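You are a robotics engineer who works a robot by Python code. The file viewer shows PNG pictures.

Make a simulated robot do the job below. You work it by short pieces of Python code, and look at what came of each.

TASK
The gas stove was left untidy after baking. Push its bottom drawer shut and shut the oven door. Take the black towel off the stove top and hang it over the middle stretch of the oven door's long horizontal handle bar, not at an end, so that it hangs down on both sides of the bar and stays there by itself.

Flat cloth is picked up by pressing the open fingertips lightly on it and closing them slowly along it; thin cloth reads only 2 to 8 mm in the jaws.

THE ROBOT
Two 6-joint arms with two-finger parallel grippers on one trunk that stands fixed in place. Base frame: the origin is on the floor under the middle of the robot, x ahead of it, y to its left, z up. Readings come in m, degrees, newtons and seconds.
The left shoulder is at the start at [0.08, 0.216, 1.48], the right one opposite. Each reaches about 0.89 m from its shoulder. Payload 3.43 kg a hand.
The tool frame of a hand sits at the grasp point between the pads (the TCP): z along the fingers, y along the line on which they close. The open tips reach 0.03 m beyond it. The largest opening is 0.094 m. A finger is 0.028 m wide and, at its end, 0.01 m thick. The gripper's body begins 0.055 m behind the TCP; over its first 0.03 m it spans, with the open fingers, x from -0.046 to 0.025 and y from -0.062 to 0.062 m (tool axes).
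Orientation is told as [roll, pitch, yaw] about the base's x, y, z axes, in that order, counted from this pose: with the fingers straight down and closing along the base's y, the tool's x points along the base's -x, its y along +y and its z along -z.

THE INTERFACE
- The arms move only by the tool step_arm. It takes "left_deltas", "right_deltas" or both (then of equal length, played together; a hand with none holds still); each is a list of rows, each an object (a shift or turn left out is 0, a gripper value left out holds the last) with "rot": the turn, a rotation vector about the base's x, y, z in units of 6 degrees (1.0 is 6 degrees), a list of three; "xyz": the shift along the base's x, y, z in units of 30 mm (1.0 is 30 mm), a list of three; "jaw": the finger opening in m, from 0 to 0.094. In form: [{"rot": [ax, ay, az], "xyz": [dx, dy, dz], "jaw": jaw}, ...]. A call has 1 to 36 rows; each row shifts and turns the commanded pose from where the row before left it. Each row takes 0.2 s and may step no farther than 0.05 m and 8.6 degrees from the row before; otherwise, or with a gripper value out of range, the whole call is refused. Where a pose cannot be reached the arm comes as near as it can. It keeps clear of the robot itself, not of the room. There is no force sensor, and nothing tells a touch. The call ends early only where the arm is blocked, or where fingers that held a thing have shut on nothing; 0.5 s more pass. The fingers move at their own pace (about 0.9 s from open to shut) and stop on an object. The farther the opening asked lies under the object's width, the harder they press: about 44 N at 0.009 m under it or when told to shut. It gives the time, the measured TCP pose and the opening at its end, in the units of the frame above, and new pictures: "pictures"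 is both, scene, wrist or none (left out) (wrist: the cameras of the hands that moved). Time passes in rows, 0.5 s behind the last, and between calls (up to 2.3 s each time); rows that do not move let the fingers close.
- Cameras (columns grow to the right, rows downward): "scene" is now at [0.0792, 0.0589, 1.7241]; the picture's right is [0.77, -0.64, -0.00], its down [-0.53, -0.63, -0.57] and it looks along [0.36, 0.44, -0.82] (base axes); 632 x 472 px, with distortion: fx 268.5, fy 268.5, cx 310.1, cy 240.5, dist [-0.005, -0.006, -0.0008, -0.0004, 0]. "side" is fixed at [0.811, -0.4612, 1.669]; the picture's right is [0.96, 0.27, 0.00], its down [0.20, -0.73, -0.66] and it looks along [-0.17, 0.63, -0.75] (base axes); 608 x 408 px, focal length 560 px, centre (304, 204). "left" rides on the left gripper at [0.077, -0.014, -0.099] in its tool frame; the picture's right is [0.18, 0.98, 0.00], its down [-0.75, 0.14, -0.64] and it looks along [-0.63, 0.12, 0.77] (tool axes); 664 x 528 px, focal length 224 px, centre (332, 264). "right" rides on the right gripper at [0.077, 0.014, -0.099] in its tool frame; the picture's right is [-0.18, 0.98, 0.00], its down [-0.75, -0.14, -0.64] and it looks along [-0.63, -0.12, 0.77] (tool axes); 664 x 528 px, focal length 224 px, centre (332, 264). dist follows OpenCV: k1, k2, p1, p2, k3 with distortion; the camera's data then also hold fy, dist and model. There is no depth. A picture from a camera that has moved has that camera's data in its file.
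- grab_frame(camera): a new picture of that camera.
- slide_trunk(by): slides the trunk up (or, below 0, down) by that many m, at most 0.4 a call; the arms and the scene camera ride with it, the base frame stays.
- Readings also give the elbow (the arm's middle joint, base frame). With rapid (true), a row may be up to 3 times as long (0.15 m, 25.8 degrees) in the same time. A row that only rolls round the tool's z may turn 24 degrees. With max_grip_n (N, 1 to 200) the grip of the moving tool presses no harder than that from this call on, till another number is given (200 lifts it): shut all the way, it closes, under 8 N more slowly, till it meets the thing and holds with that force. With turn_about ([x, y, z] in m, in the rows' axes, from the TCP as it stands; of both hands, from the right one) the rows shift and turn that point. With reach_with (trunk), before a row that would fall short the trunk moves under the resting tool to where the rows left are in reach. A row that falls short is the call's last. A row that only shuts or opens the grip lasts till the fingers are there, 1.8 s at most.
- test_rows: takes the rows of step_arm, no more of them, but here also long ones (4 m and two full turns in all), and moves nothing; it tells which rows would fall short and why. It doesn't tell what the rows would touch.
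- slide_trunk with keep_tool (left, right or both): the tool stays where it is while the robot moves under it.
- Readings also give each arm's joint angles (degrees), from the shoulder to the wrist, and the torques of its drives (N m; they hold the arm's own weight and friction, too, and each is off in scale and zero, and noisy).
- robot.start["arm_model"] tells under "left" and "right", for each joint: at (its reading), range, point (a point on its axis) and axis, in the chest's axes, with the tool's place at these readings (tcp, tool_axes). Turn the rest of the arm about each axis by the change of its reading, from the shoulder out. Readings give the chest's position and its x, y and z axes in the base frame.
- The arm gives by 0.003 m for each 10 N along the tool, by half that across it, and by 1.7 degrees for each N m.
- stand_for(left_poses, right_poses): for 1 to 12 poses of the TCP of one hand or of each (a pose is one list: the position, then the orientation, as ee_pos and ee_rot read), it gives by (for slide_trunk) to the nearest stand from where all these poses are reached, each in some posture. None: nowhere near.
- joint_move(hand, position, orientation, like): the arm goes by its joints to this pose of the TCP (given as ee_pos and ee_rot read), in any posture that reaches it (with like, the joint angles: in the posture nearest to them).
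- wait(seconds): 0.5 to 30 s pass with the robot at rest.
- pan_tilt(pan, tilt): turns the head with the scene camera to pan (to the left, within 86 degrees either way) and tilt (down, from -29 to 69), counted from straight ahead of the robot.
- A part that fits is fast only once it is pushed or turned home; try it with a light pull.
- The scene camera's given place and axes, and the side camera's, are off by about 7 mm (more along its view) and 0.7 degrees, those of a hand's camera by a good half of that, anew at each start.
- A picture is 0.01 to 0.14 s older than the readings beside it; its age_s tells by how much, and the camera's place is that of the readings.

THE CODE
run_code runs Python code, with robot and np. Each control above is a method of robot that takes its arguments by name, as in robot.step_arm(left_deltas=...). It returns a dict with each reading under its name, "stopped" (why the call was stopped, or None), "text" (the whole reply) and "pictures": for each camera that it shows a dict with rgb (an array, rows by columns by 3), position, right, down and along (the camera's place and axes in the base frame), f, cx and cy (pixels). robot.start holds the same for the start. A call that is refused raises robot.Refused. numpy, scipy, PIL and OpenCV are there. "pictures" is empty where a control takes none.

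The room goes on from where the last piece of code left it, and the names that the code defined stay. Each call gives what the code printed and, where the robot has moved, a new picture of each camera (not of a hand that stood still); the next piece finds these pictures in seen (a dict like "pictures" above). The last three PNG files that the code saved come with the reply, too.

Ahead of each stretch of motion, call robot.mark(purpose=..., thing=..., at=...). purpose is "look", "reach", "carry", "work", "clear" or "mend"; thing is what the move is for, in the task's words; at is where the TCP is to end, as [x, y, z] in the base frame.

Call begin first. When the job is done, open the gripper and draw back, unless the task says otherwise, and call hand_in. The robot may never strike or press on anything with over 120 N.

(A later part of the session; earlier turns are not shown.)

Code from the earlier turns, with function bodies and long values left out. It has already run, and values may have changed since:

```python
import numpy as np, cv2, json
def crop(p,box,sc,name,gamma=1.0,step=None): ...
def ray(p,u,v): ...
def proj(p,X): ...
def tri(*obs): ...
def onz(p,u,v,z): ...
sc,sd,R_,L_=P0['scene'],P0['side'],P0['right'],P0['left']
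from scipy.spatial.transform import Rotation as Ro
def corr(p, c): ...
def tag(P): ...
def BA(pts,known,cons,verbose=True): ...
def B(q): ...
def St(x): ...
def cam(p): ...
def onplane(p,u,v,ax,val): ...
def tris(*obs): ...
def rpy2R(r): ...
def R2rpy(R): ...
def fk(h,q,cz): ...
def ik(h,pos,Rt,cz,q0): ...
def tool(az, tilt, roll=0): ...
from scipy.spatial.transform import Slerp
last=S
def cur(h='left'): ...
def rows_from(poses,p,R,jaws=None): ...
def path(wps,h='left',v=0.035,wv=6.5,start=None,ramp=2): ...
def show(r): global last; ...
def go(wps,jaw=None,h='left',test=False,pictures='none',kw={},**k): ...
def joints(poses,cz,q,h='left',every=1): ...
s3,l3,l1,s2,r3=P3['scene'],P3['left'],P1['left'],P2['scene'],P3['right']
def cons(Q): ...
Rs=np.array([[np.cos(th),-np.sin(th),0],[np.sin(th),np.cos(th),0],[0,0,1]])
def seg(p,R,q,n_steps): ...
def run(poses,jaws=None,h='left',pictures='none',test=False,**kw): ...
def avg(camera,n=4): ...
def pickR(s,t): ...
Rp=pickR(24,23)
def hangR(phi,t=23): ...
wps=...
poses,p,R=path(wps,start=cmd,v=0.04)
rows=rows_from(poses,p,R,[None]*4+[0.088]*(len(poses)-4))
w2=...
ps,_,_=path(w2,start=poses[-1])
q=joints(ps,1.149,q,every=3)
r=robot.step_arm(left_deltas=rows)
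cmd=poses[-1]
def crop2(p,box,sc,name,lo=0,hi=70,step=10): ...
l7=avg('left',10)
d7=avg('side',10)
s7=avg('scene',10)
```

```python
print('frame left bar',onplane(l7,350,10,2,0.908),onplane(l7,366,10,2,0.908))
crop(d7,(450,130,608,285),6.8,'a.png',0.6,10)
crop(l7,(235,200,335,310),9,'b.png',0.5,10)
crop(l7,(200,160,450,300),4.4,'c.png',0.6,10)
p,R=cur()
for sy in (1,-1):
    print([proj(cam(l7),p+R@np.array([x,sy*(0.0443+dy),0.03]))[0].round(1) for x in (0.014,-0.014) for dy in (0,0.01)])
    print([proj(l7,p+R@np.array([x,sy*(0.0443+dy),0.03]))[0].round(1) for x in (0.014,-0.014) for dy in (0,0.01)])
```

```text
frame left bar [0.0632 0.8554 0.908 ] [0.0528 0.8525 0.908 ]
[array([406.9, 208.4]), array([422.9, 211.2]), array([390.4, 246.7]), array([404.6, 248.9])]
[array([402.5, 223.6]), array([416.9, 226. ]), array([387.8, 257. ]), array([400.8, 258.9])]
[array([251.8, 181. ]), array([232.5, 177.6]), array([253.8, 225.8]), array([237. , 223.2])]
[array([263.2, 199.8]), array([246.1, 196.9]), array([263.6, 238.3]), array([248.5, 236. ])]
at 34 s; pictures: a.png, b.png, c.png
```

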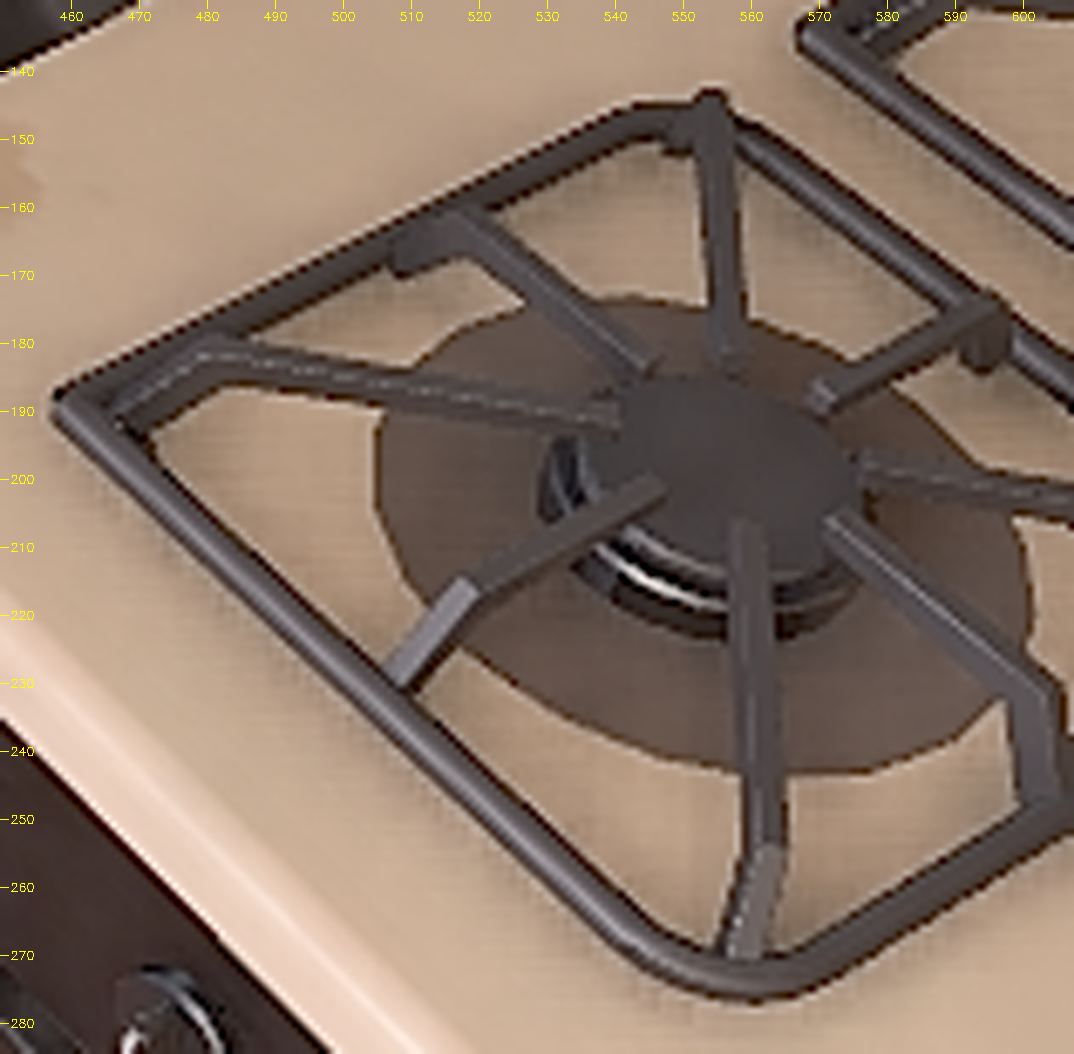

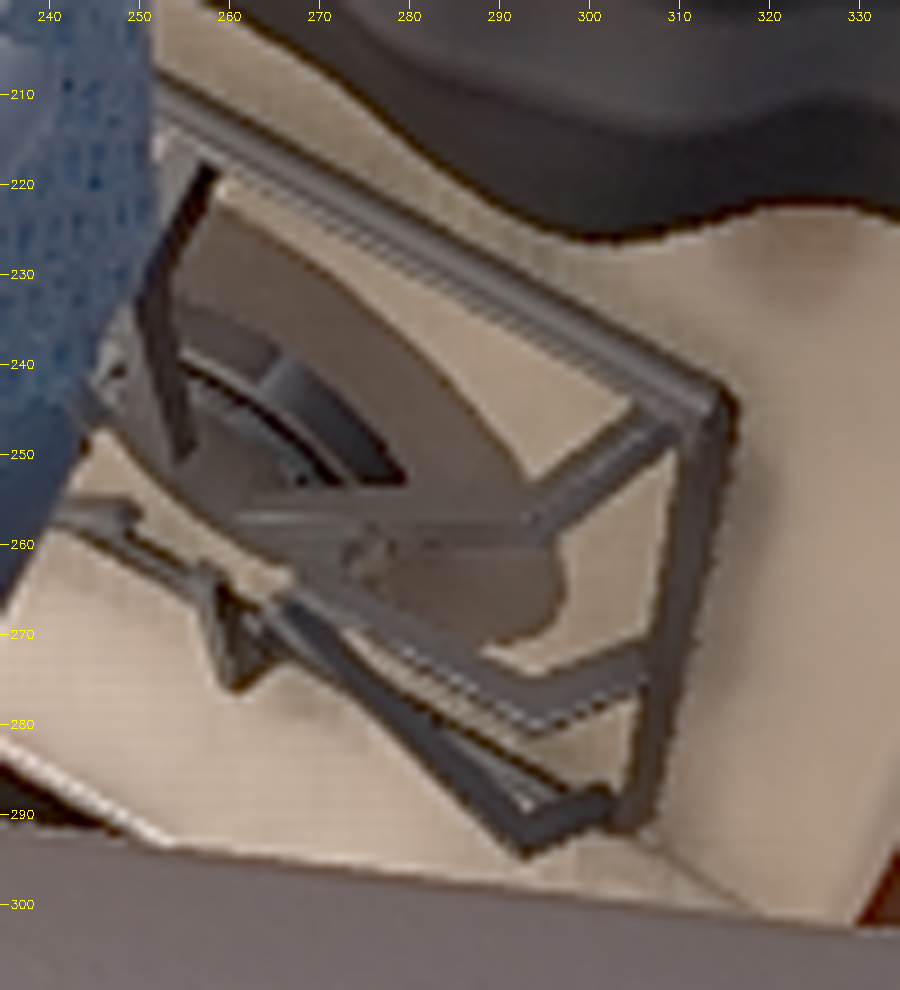

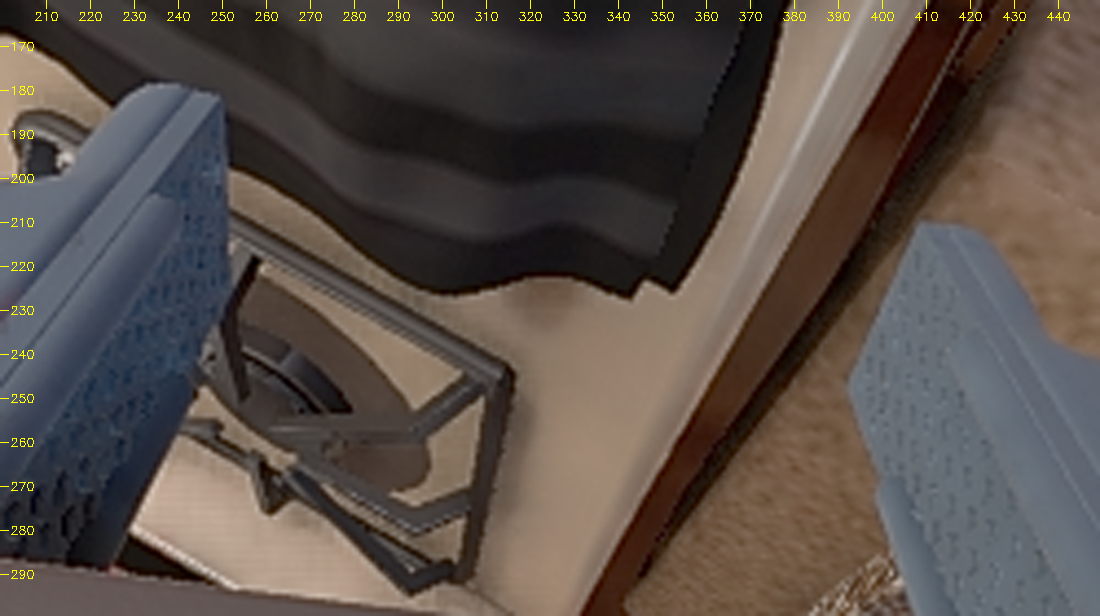

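```python
print('BL grate corner',tris((l7,314,244.5),(d7,438,39.5),(s7,241.5,122)))
print('diag knee',tris((l7,294,258),(d7,455,31.5)))
print('front prong knee',tris((l7,248,232),(d7,481.5,50),(s7,268.7,108)))
print('left prong knee',tris((l7,294,281),(d7,484,19.5)),onplane(l7,294,281,1,1.239),onplane(l7,305,276,1,1.239))
print('stain',tris((d7,447.5,155),(s7,341,144),(sc,405,199)))
print('FR grate: corner',tris((d7,459.5,189),(s7,371,146.5),(sc,428.5,207.5)),'front prong knee',tris((d7,518,216),(s7,399,130.5)),'left knee',onplane(d7,517,161,2,0.938))
```

```text
BL grate corner (array([0.0575, 1.1228, 0.9119]), [0.0013, 0.0006, 0.0015])
diag knee (array([0.0782, 1.1517, 0.9365]), [0.0016, 0.0016])
front prong knee (array([0.1707, 1.1484, 0.939 ]), [0.001, 0.0014, 0.0006])
left prong knee (array([0.0748, 1.2468, 0.938 ]), [0.0022, 0.0022]) [0.0724 1.239  0.943 ] [0.0593 1.239  0.9213]
stain (array([0.3708, 0.883 , 0.9051]), [0.0012, 0.0016, 0.0004])
FR grate: corner (array([0.4568, 0.8346, 0.9113]), [0.0007, 0.0017, 0.0015]) front prong knee (array([0.5692, 0.8601, 0.9363]), [0.0015, 0.0015]) left knee [0.4739 0.9527 0.938 ]
at 34 s; pictures: none, as the robot has not moved
```

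```python
W0=0.950;T0=20
def pinch(A,Bp,w=W0,t=T0,s=None):
    A=np.array(A);Bp=np.array(Bp);d=Bp-A;op=np.linalg.norm(d)
    if s is None: s=np.degrees(np.arctan2(d[1],d[0]))
    R=pickR(s,t);m=(A+Bp)/2
    return B([m[0],w,m[1]])-0.03*R[:,2],R,op
p1,R1,op1=pinch((0.002,0.911),(0.084,0.943));print(St(p1),op1)
p,R=cur();sl=Slerp([0,1],Ro.from_matrix([R,R1]))
pa=p1+np.array([0,0,0.02])-B([0.006,0.004,0])
poses=[(p+(pa-p)*x,sl(x).as_matrix()) for x in (0.15,0.45,0.77,1)]+[(pa+(p1-pa)*x,R1) for x in (0.45,0.72,0.89,1)]
robot.mark(purpose='reach',thing='black towel',at=list(p1))
r=run(poses);cmd=poses[-1]
l8=avg('left',6);crop(l8,(150,60,520,330),3,'a.png',0.45,20)
```

```text
[0.0328 0.9397 0.9533] 0.08802272433866153
stopped None t 35.5 L stove [0.0322 0.9403 0.9555] rot [-22.3, -19.1, 53.9] open 0.0885 
 q [41.9, 68.4, 0.0, 43.4, 18.0, -88.6, 11.5] tq [-0.76, 23.38, -0.01, 6.29, 0.42, -0.03, 0.24] chest [-0.0007, -0.0005, 1.1488]
at 35 s; pictures: scene, left, side, a.png
```

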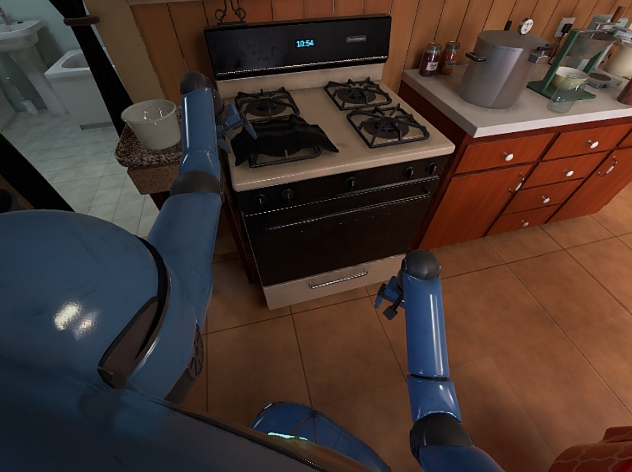

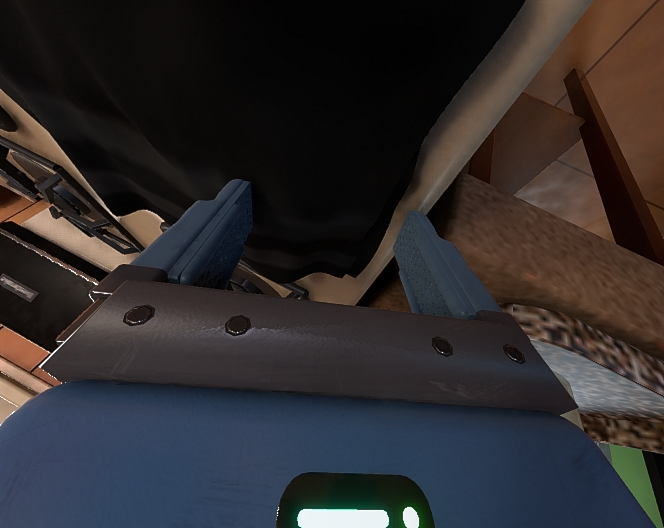

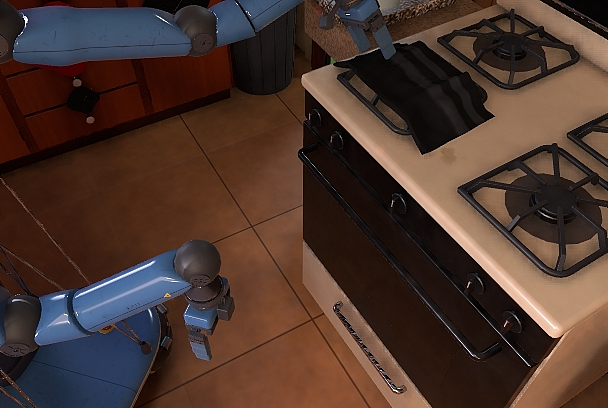

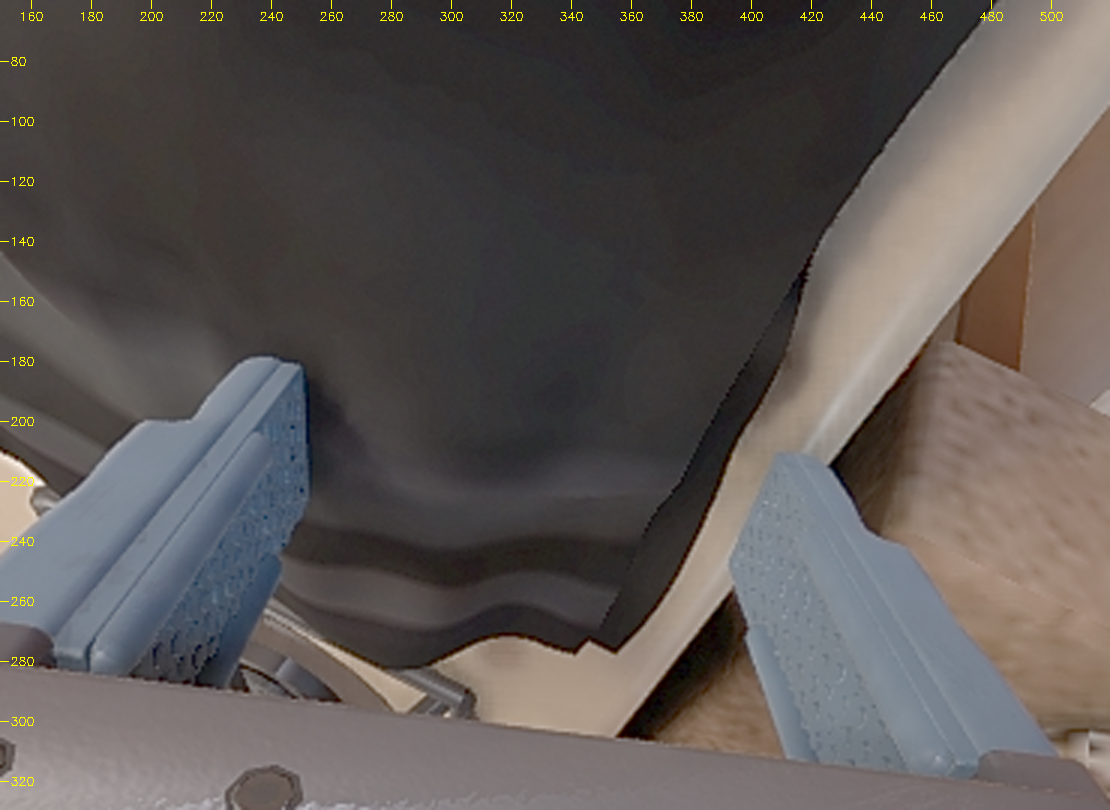

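```python
print('BL lower',tris((l7,353,225),(l8,355.5,277)),'upper',tris((l7,343.5,227),(l8,342,278)))
keys=[((0.002,0.911),(0.084,0.943)),((0.002,0.909),(0.074,0.943)),((0.003,0.908),(0.064,0.939)),((0.004,0.908),(0.056,0.932)),((0.005,0.908),(0.049,0.925))]
PP=[pinch(a,b) for a,b in keys]
def interp(PP,n):
    out=[]
    for a,b in zip(PP[:-1],PP[1:]):
        sl=Slerp([0,1],Ro.from_matrix([a[1],b[1]]))
        for i in range(1,n+1):
            x=i/n;out.append((a[0]+(b[0]-a[0])*x,sl(x).as_matrix(),a[2]+(b[2]-a[2])*x))
    return out
def runc(poses,jaws=None,test=False,**kw):
    global cmd
    rows=rows_from(poses,cmd[0],cmd[1],jaws)
    if test: print(len(rows),robot.test_rows(left_deltas=rows)['text']);return
    r=robot.step_arm(left_deltas=rows,**kw);show(r);cmd=poses[-1];print('aim',St(cmd[0]));return r
I=interp(PP,2);jw=[x[2] for x in I];jw=jw[1:]+jw[-1:];print(np.round(jw,4))
robot.mark(purpose='reach',thing='black towel',at=list(I[-1][0]))
r=runc([x[:2] for x in I],jw)
l9=avg('left',6);crop(l9,(150,60,520,330),3,'a.png',0.45,20)
```

```text
BL lower (array([0.008 , 1.0297, 0.9132]), [0.0003, 0.0003]) upper (array([0.0188, 1.0425, 0.9134]), [0.0002, 0.0002])
[0.0796 0.074  0.0684 0.0628 0.0573 0.0522 0.0472 0.0472]
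stopped None t 37.5 L stove [0.0187 0.9384 0.9488] rot [-22.2, -19.2, 53.7] open 0.0467 
 q [43.2, 67.4, 0.0, 44.1, 18.5, -88.8, 10.1] tq [1.44, 19.87, -0.2, 4.54, -0.34, -0.33, 0.16] chest [-0.0003, -0.0002, 1.15]
aim [0.0168 0.9397 0.9428]
at 37 s; pictures: scene, left, side, a.png
```

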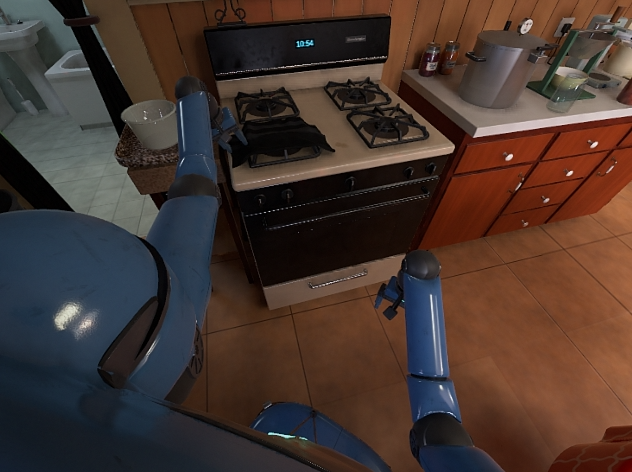

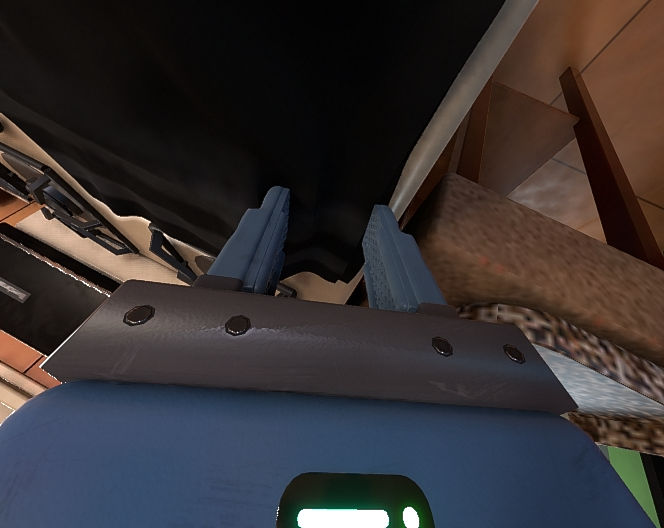

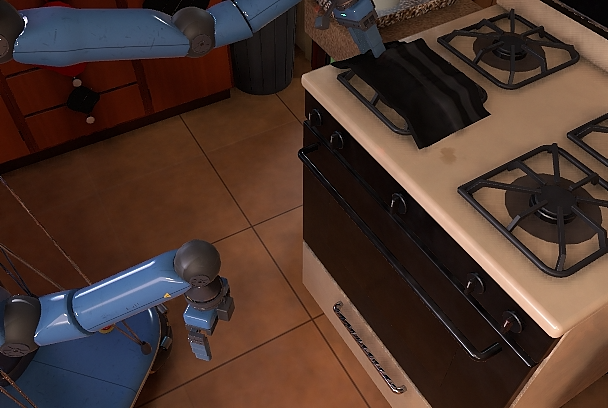

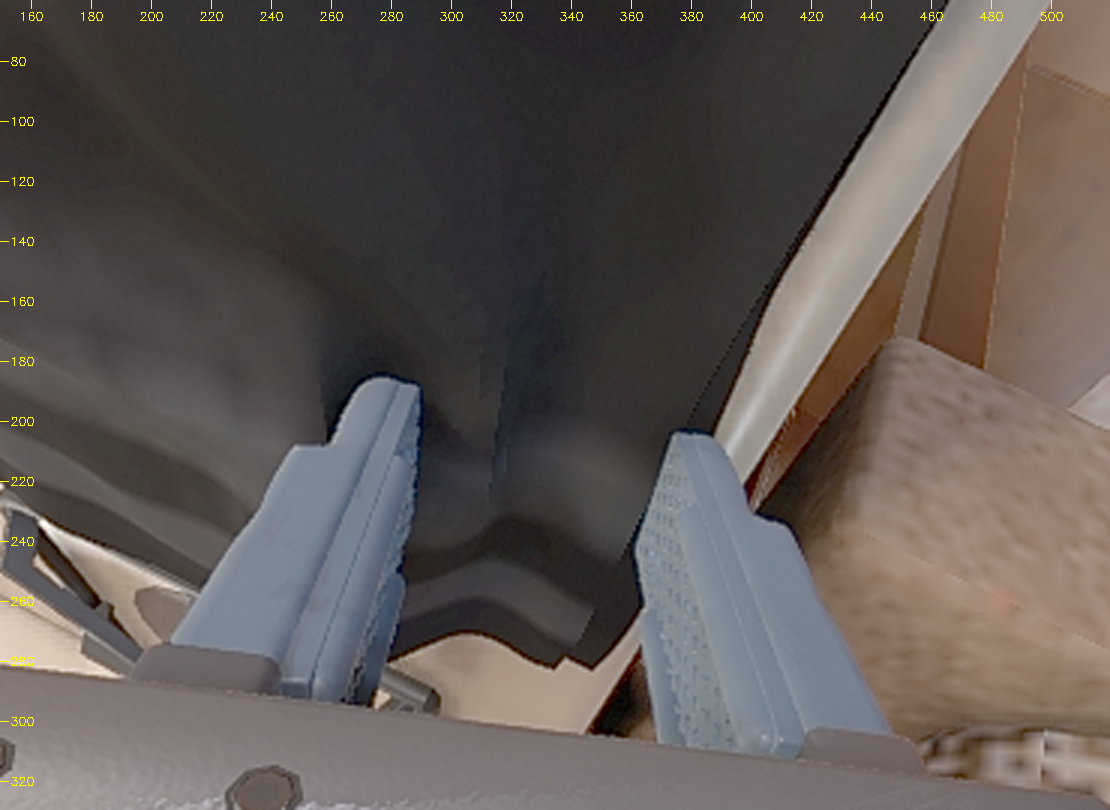

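```python
keys=[((0.005,0.908),(0.049,0.925)),((0.000,0.910),(0.040,0.918)),((-0.001,0.908),(0.034,0.9085))]
PP=[pinch(a,b) for a,b in keys]
I=interp(PP,2);jw=[x[2] for x in I];jw=jw[1:]+jw[-1:];print(np.round(jw,4))
robot.mark(purpose='reach',thing='black towel',at=list(I[-1][0]))
r=runc([x[:2] for x in I],jw)
l10=avg('left',8);crop2(l10,(200,60,480,330),4,'a.png',0,60,20)
s10=avg('scene',8);crop2(s10,(200,100,345,180),7.5,'b.png',0,90)
```

```text
[0.0408 0.0379 0.035  0.035 ]
stopped None t 38.7 L stove [0.0178 0.9385 0.9401] rot [-0.9, -20.8, 46.2] open 0.0333 
 q [37.5, 69.5, 0.0, 40.6, -2.3, -89.6, 8.3] tq [1.18, 20.96, -0.06, 4.78, -0.15, -0.36, 0.2] chest [0.0009, -0.0007, 1.1497]
aim [0.0161 0.9397 0.9364]
at 39 s; pictures: scene, left, side, a.png, b.png
```

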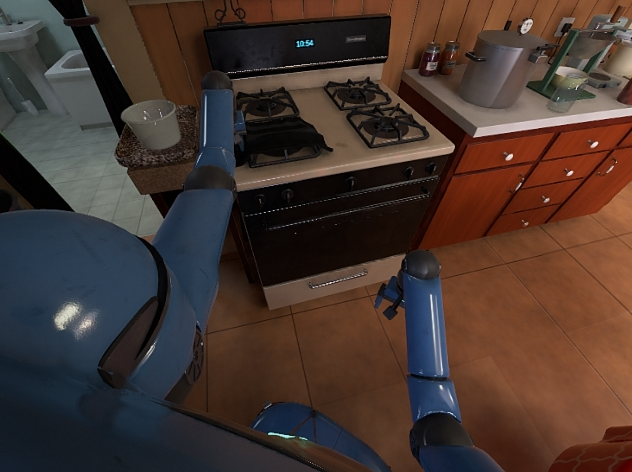

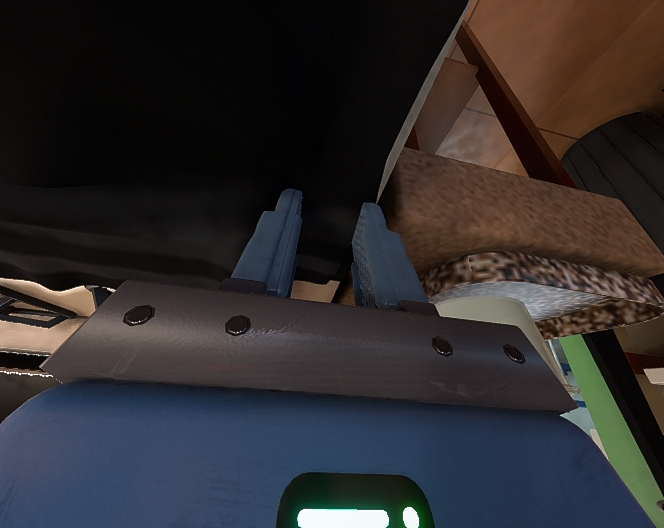

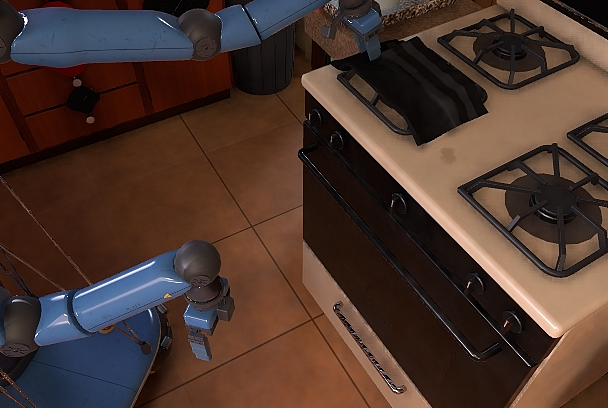

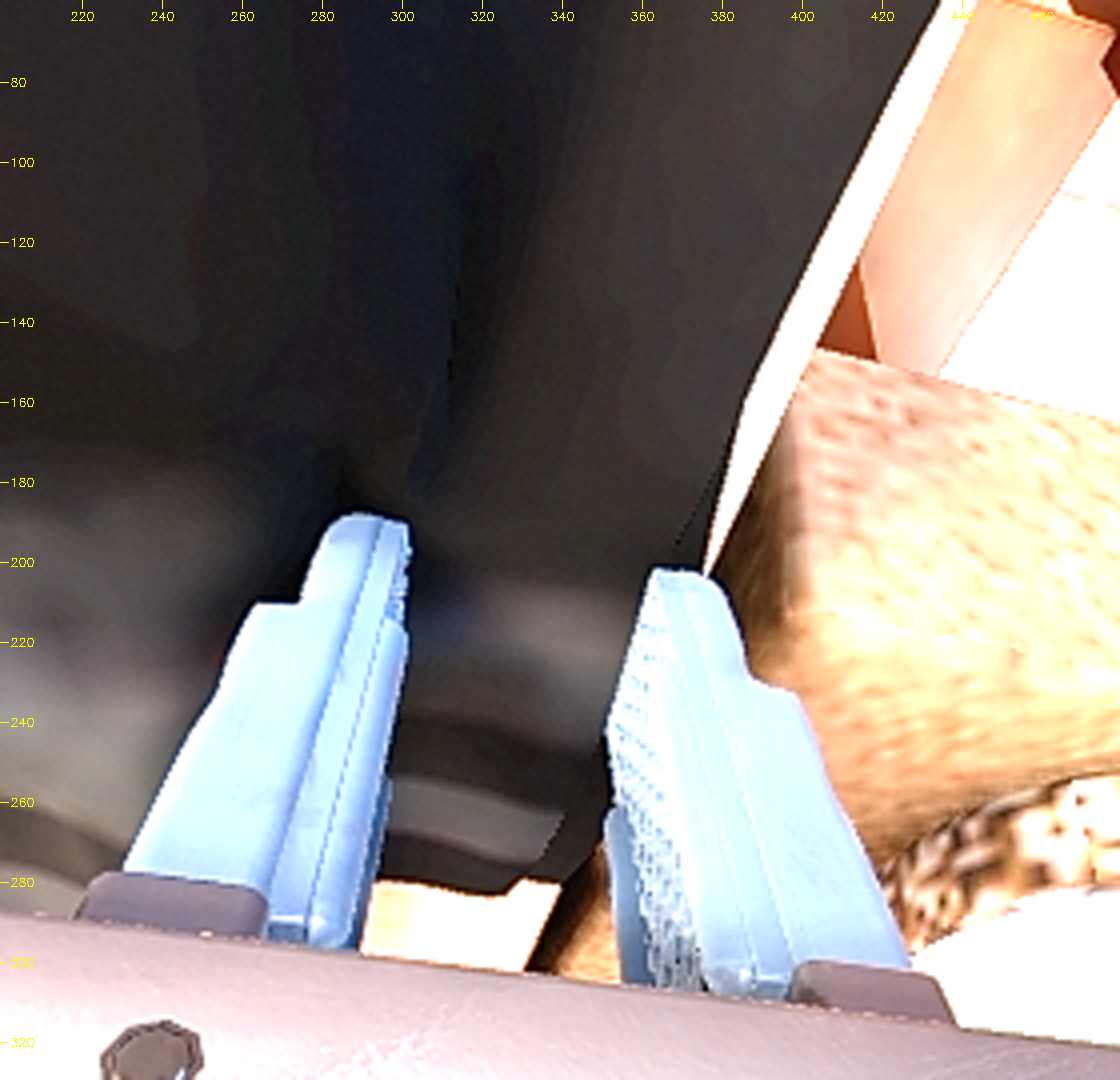

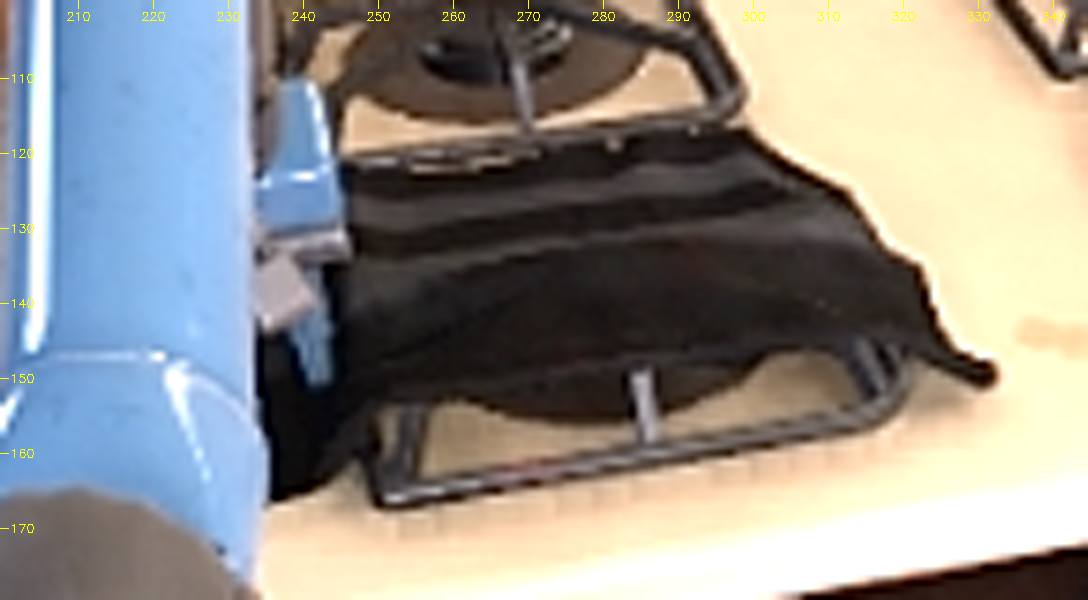

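```python
p0_,R0_=cmd
jw=[0.029,0.025,0.021,0.017,0.013,0.0,0.0,0.0,0.0]
sh=[0,0.001,0.002,0.003,0.004,0.005,0.006,0.006,0.006]
poses=[(p0_+B([x,0,0]),R0_) for x in sh]
robot.mark(purpose='reach',thing='black towel',at=list(poses[-1][0]))
r=runc(poses,jw)
l11=avg('left',8);crop2(l11,(200,60,480,330),4,'a.png',0,60,20)
```

```text
stopped None t 46.9 L stove [0.0222 0.94   0.9405] rot [-0.5, -20.5, 46.8] open 0.0047 
 q [37.0, 70.3, 0.0, 39.0, -3.0, -88.9, 9.1] tq [-0.24, 23.01, -0.02, 5.81, 0.25, 0.03, 0.17] chest [-0.0011, 0.0006, 1.1495]
aim [0.0221 0.9397 0.9364]
at 47 s; pictures: scene, left, side, a.png
```

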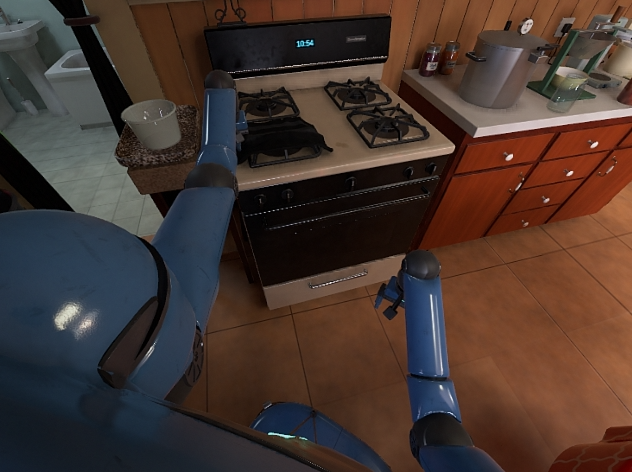

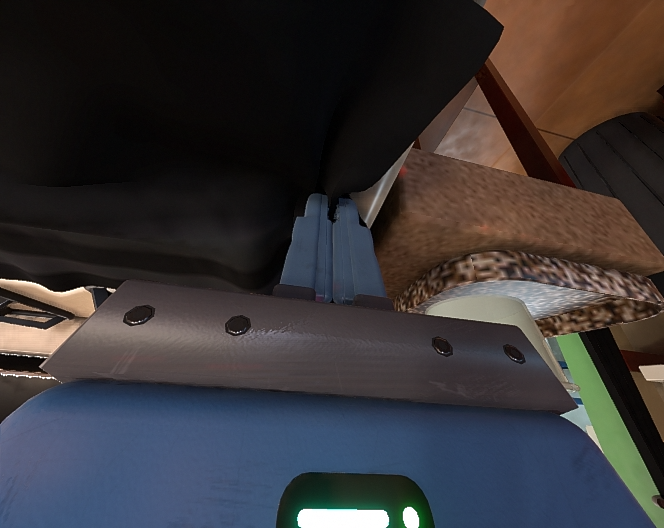

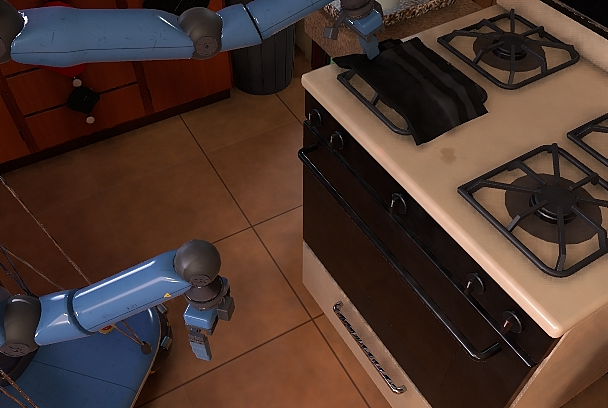

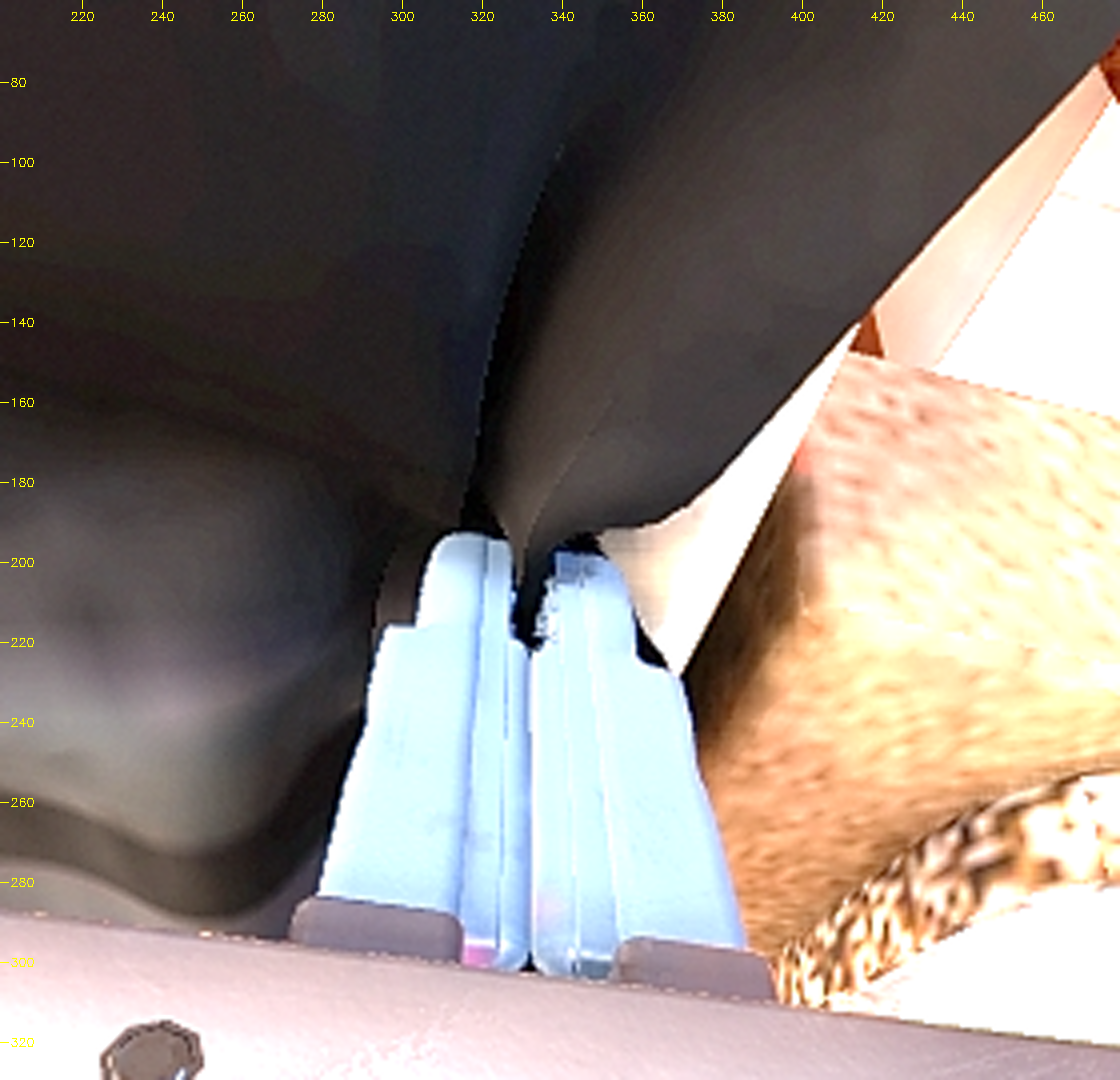

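```python
Rh=hangR(55,20)
sl=Slerp([0,1],Ro.from_matrix([cmd[1],Rh]))
w2=[([0.025,0.935,0.99],pickR(1,22)),([0.08,0.915,1.10],sl(0.2).as_matrix())]
poses,p,R=path(w2,start=cmd,v=0.022);runc(poses,test=True);q=joints(poses,1.149,last['left_joint angles'],every=3)
robot.mark(purpose='carry',thing='black towel',at=list(poses[-1][0]))
r=runc(poses)
l12=avg('left',6);crop2(l12,(0,0,664,400),1.7,'a.png',0,90,40)
s12=avg('scene',6);crop2(s12,(200,50,360,190),7,'b.png',0,90)
d12=avg('side',6);crop2(d12,(300,0,520,160),5,'c.png',0,90,20)
```

```text
11 every row is in reach
0 [0.022 0.939 0.943] [ 37.  71.   0.  39.  -2. -89.   9.] 0.0 elb [-0.03  0.56  1.06] wr [0.02 0.87 1.14]
3 [0.026 0.934 0.995] [ 37.  72.   0.  45.  -3. -95.   8.] 0.0 elb [-0.03  0.56  1.07] wr [0.02 0.86 1.18]
6 [0.044 0.926 1.05 ] [  34.   74.    0.   51.   -5. -100.    1.] 0.0 elb [-0.02  0.56  1.08] wr [0.04 0.84 1.23]
9 [0.075 0.916 1.095] [  31.   77.    0.   53.   -8. -102.   -5.] 0.0 elb [0.01 0.56 1.1 ] wr [0.08 0.82 1.28]
10 [0.08  0.915 1.1  ] [  31.   77.    0.   53.   -8. -102.   -6.] 0.0 elb [0.01 0.56 1.1 ] wr [0.08 0.82 1.28]
stopped None t 49.6 L stove [0.0795 0.9144 1.1015] rot [10.2, -27.0, 25.7] open 0.002 
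 q [30.7, 77.2, 0.0, 52.8, -8.0, -102.1, -6.2] tq [0.54, 26.27, 0.0, 6.85, -0.02, 0.54, 0.14] chest [-0.0005, 0.0006, 1.1497]
aim [0.08  0.915 1.1  ]
at 50 s; pictures: scene, left, side, a.png, b.png, c.png
```

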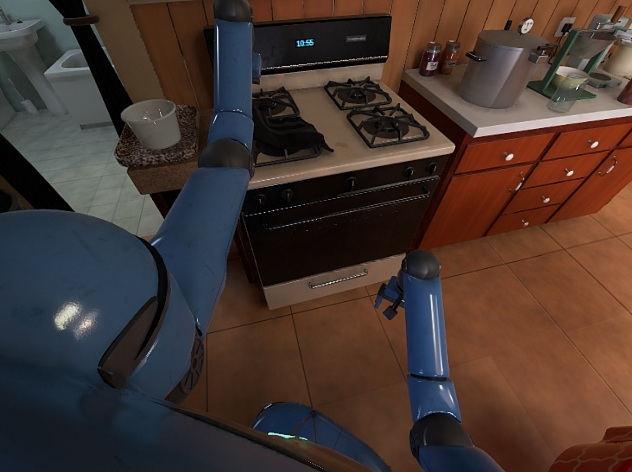

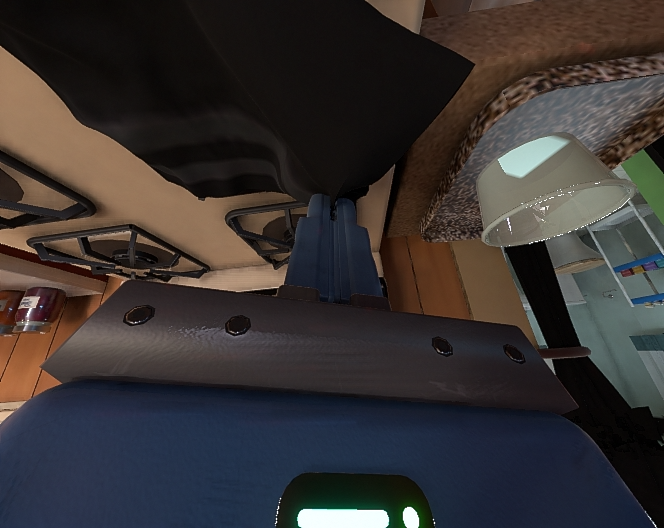

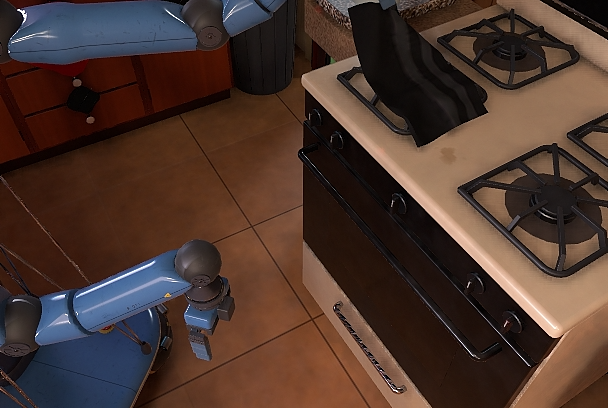

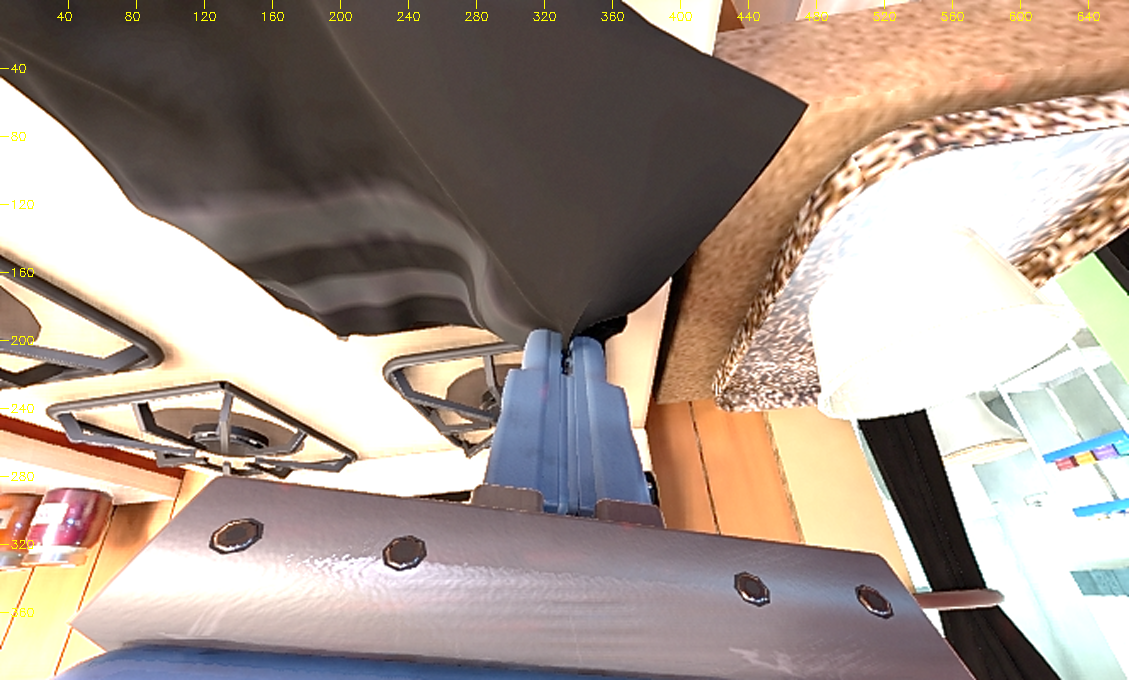

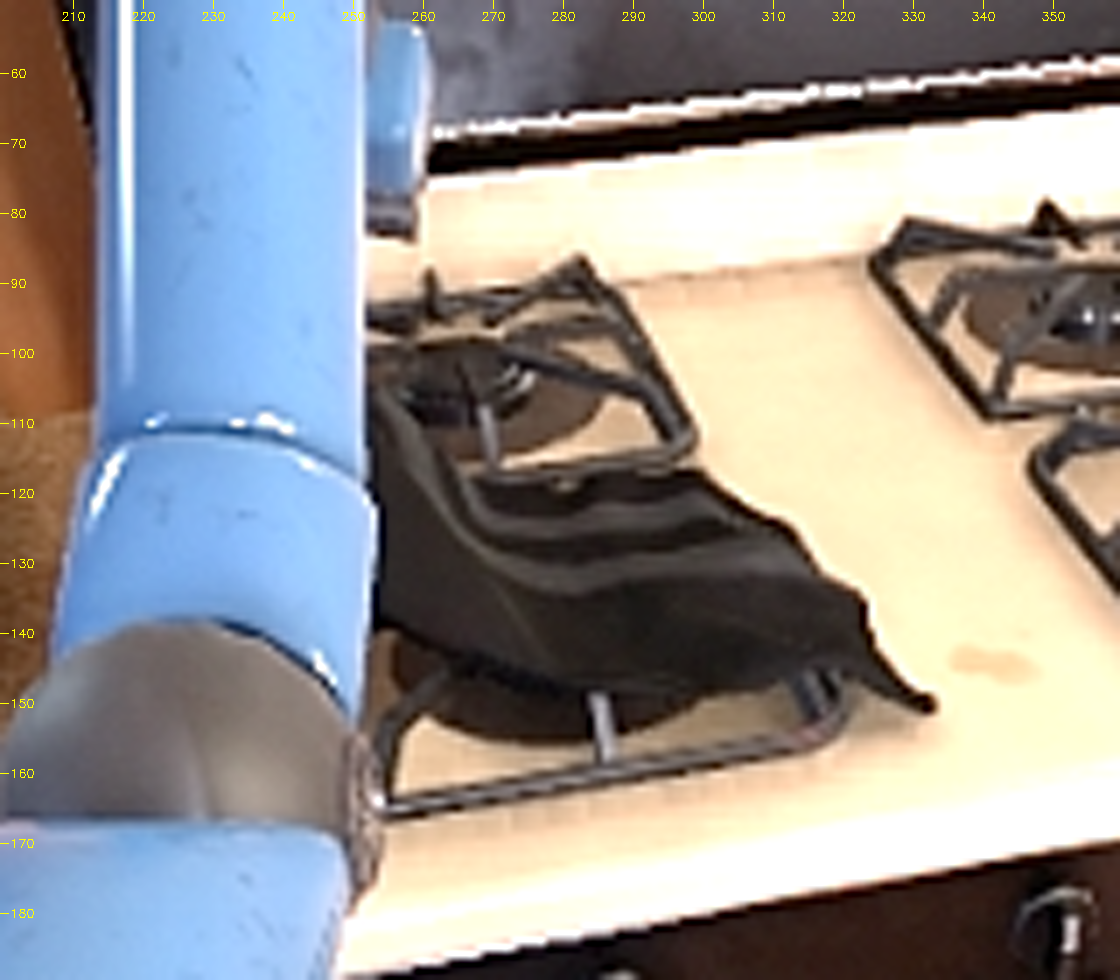

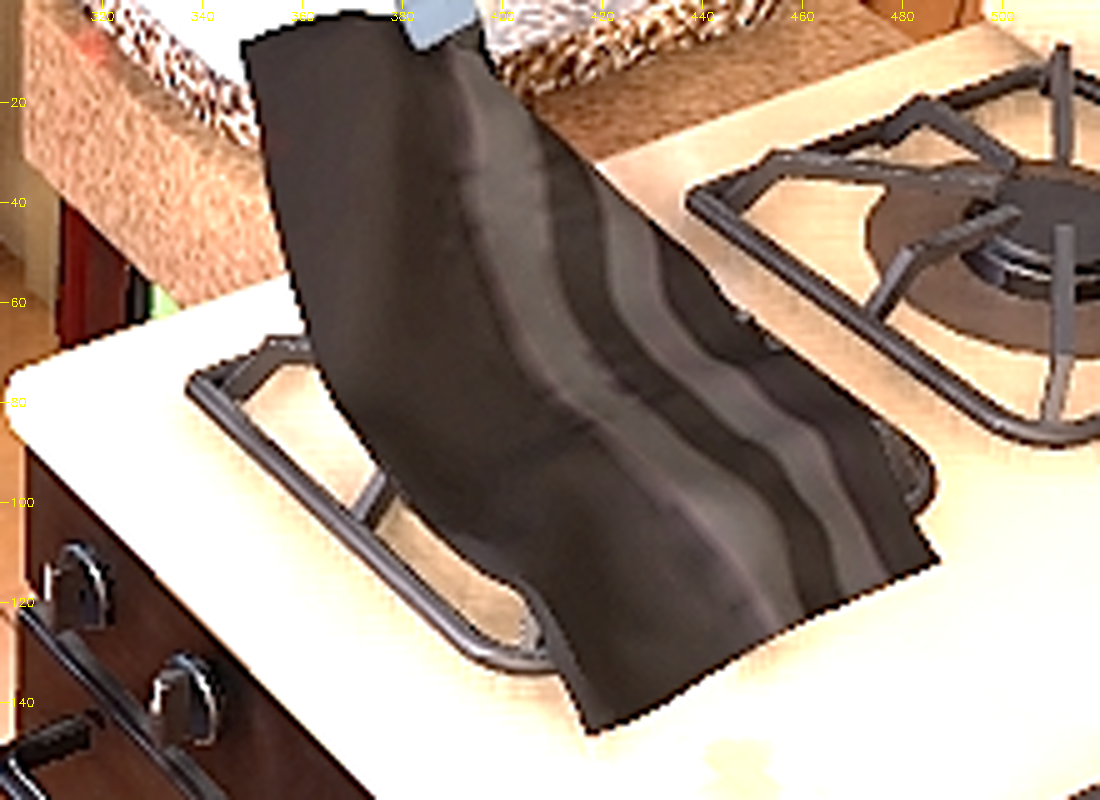

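```python
sl=Slerp([0,1],Ro.from_matrix([cmd[1],Rh]))
w2=[([0.14,0.885,1.22],sl(0.3).as_matrix()),([0.19,0.84,1.305],sl(0.7).as_matrix()),([0.25,0.735,1.29],hangR(60,20)),([0.265,0.70,1.17],Rh)]
poses,p,R=path(w2,start=cmd,v=0.022,wv=5,ramp=3);runc(poses,test=True);q=joints(poses,1.149,last['left_joint angles'],every=3)
```

```text
28 every row is in reach
0 [0.083 0.914 1.105] [  30.   77.    0.   53.   -8. -102.   -7.] 0.0 elb [0.01 0.56 1.11] wr [0.08 0.81 1.28]
3 [0.105 0.905 1.151] [  28.   80.    0.   55.  -10. -103.  -14.] 0.0 elb [0.02 0.56 1.13] wr [0.1  0.79 1.32]
6 [0.132 0.89  1.205] [  25.   84.    0.   57.  -12. -104.  -23.] 0.0 elb [0.04 0.55 1.15] wr [0.13 0.77 1.37]
9 [0.155 0.874 1.253] [  23.   86.    0.   60.  -13. -104.  -34.] 0.0 elb [0.06 0.54 1.16] wr [0.14 0.74 1.4 ]
12 [0.176 0.855 1.295] [  21.   88.    0.   63.  -12. -104.  -47.] 0.0 elb [0.07 0.54 1.17] wr [0.15 0.71 1.43]
15 [0.202 0.823 1.304] [  18.   84.    0.   75.  -11. -105.  -59.] 0.0 elb [0.09 0.53 1.15] wr [0.16 0.66 1.43]
18 [0.238 0.758 1.297] [  11.   76.    0.   91.  -14. -109.  -70.] 0.0 elb [0.12 0.51 1.1 ] wr [0.18 0.59 1.4 ]
21 [0.256 0.722 1.276] [   8.   71.    0.   99.  -14. -110.  -76.] 0.0 elb [0.13 0.49 1.07] wr [0.19 0.56 1.38]
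24 [0.264 0.703 1.212] [   6.   63.    0.  106.  -15. -111.  -74.] 0.0 elb [0.13 0.47 1.01] wr [0.19 0.54 1.32]
27 [0.265 0.7   1.17 ] [   6.   57.    0.  109.  -15. -109.  -72.] 0.0 elb [0.12 0.46 0.98] wr [0.19 0.54 1.28]
at 50 s; pictures: scene, side
```

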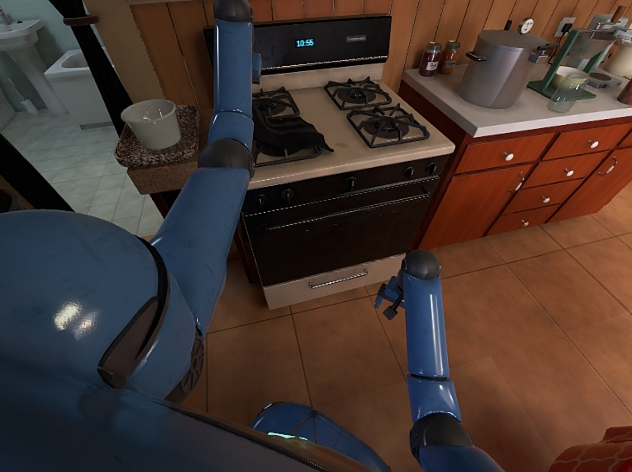

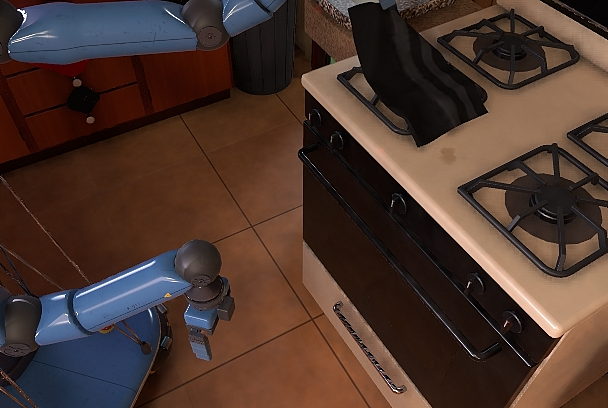

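```python
w2=[([0.14,0.885,1.22],sl(0.3).as_matrix()),([0.19,0.84,1.305],sl(0.7).as_matrix()),([0.24,0.745,1.295],hangR(56,20)),([0.255,0.715,1.245],hangR(58,20))]
poses,p,R=path(w2,start=cmd,v=0.022,wv=5,ramp=3)
robot.mark(purpose='carry',thing='black towel',at=list(poses[-1][0]))
r=runc(poses)
l13=avg('left',6);crop2(l13,(0,0,664,400),1.7,'a.png',0,110,40)
s13=avg('scene',6);crop2(s13,(230,0,430,240),4.5,'b.png',0,110,20)
d13=avg('side',6);crop2(d13,(250,0,480,260),4.2,'c.png',0,110,20)
```

```text
stopped None t 55.1 L stove [0.2533 0.7148 1.2456] rot [59.7, -10.7, -60.9] open 0.0023 
 q [7.8, 66.7, 0.0, 104.0, -14.0, -110.7, -75.2] tq [0.12, 22.29, -0.37, 3.63, -0.11, 1.05, 0.1] chest [-0.0004, 0.0006, 1.1497]
aim [0.255 0.715 1.245]
at 56 s; pictures: scene, left, side, a.png, b.png, c.png
```

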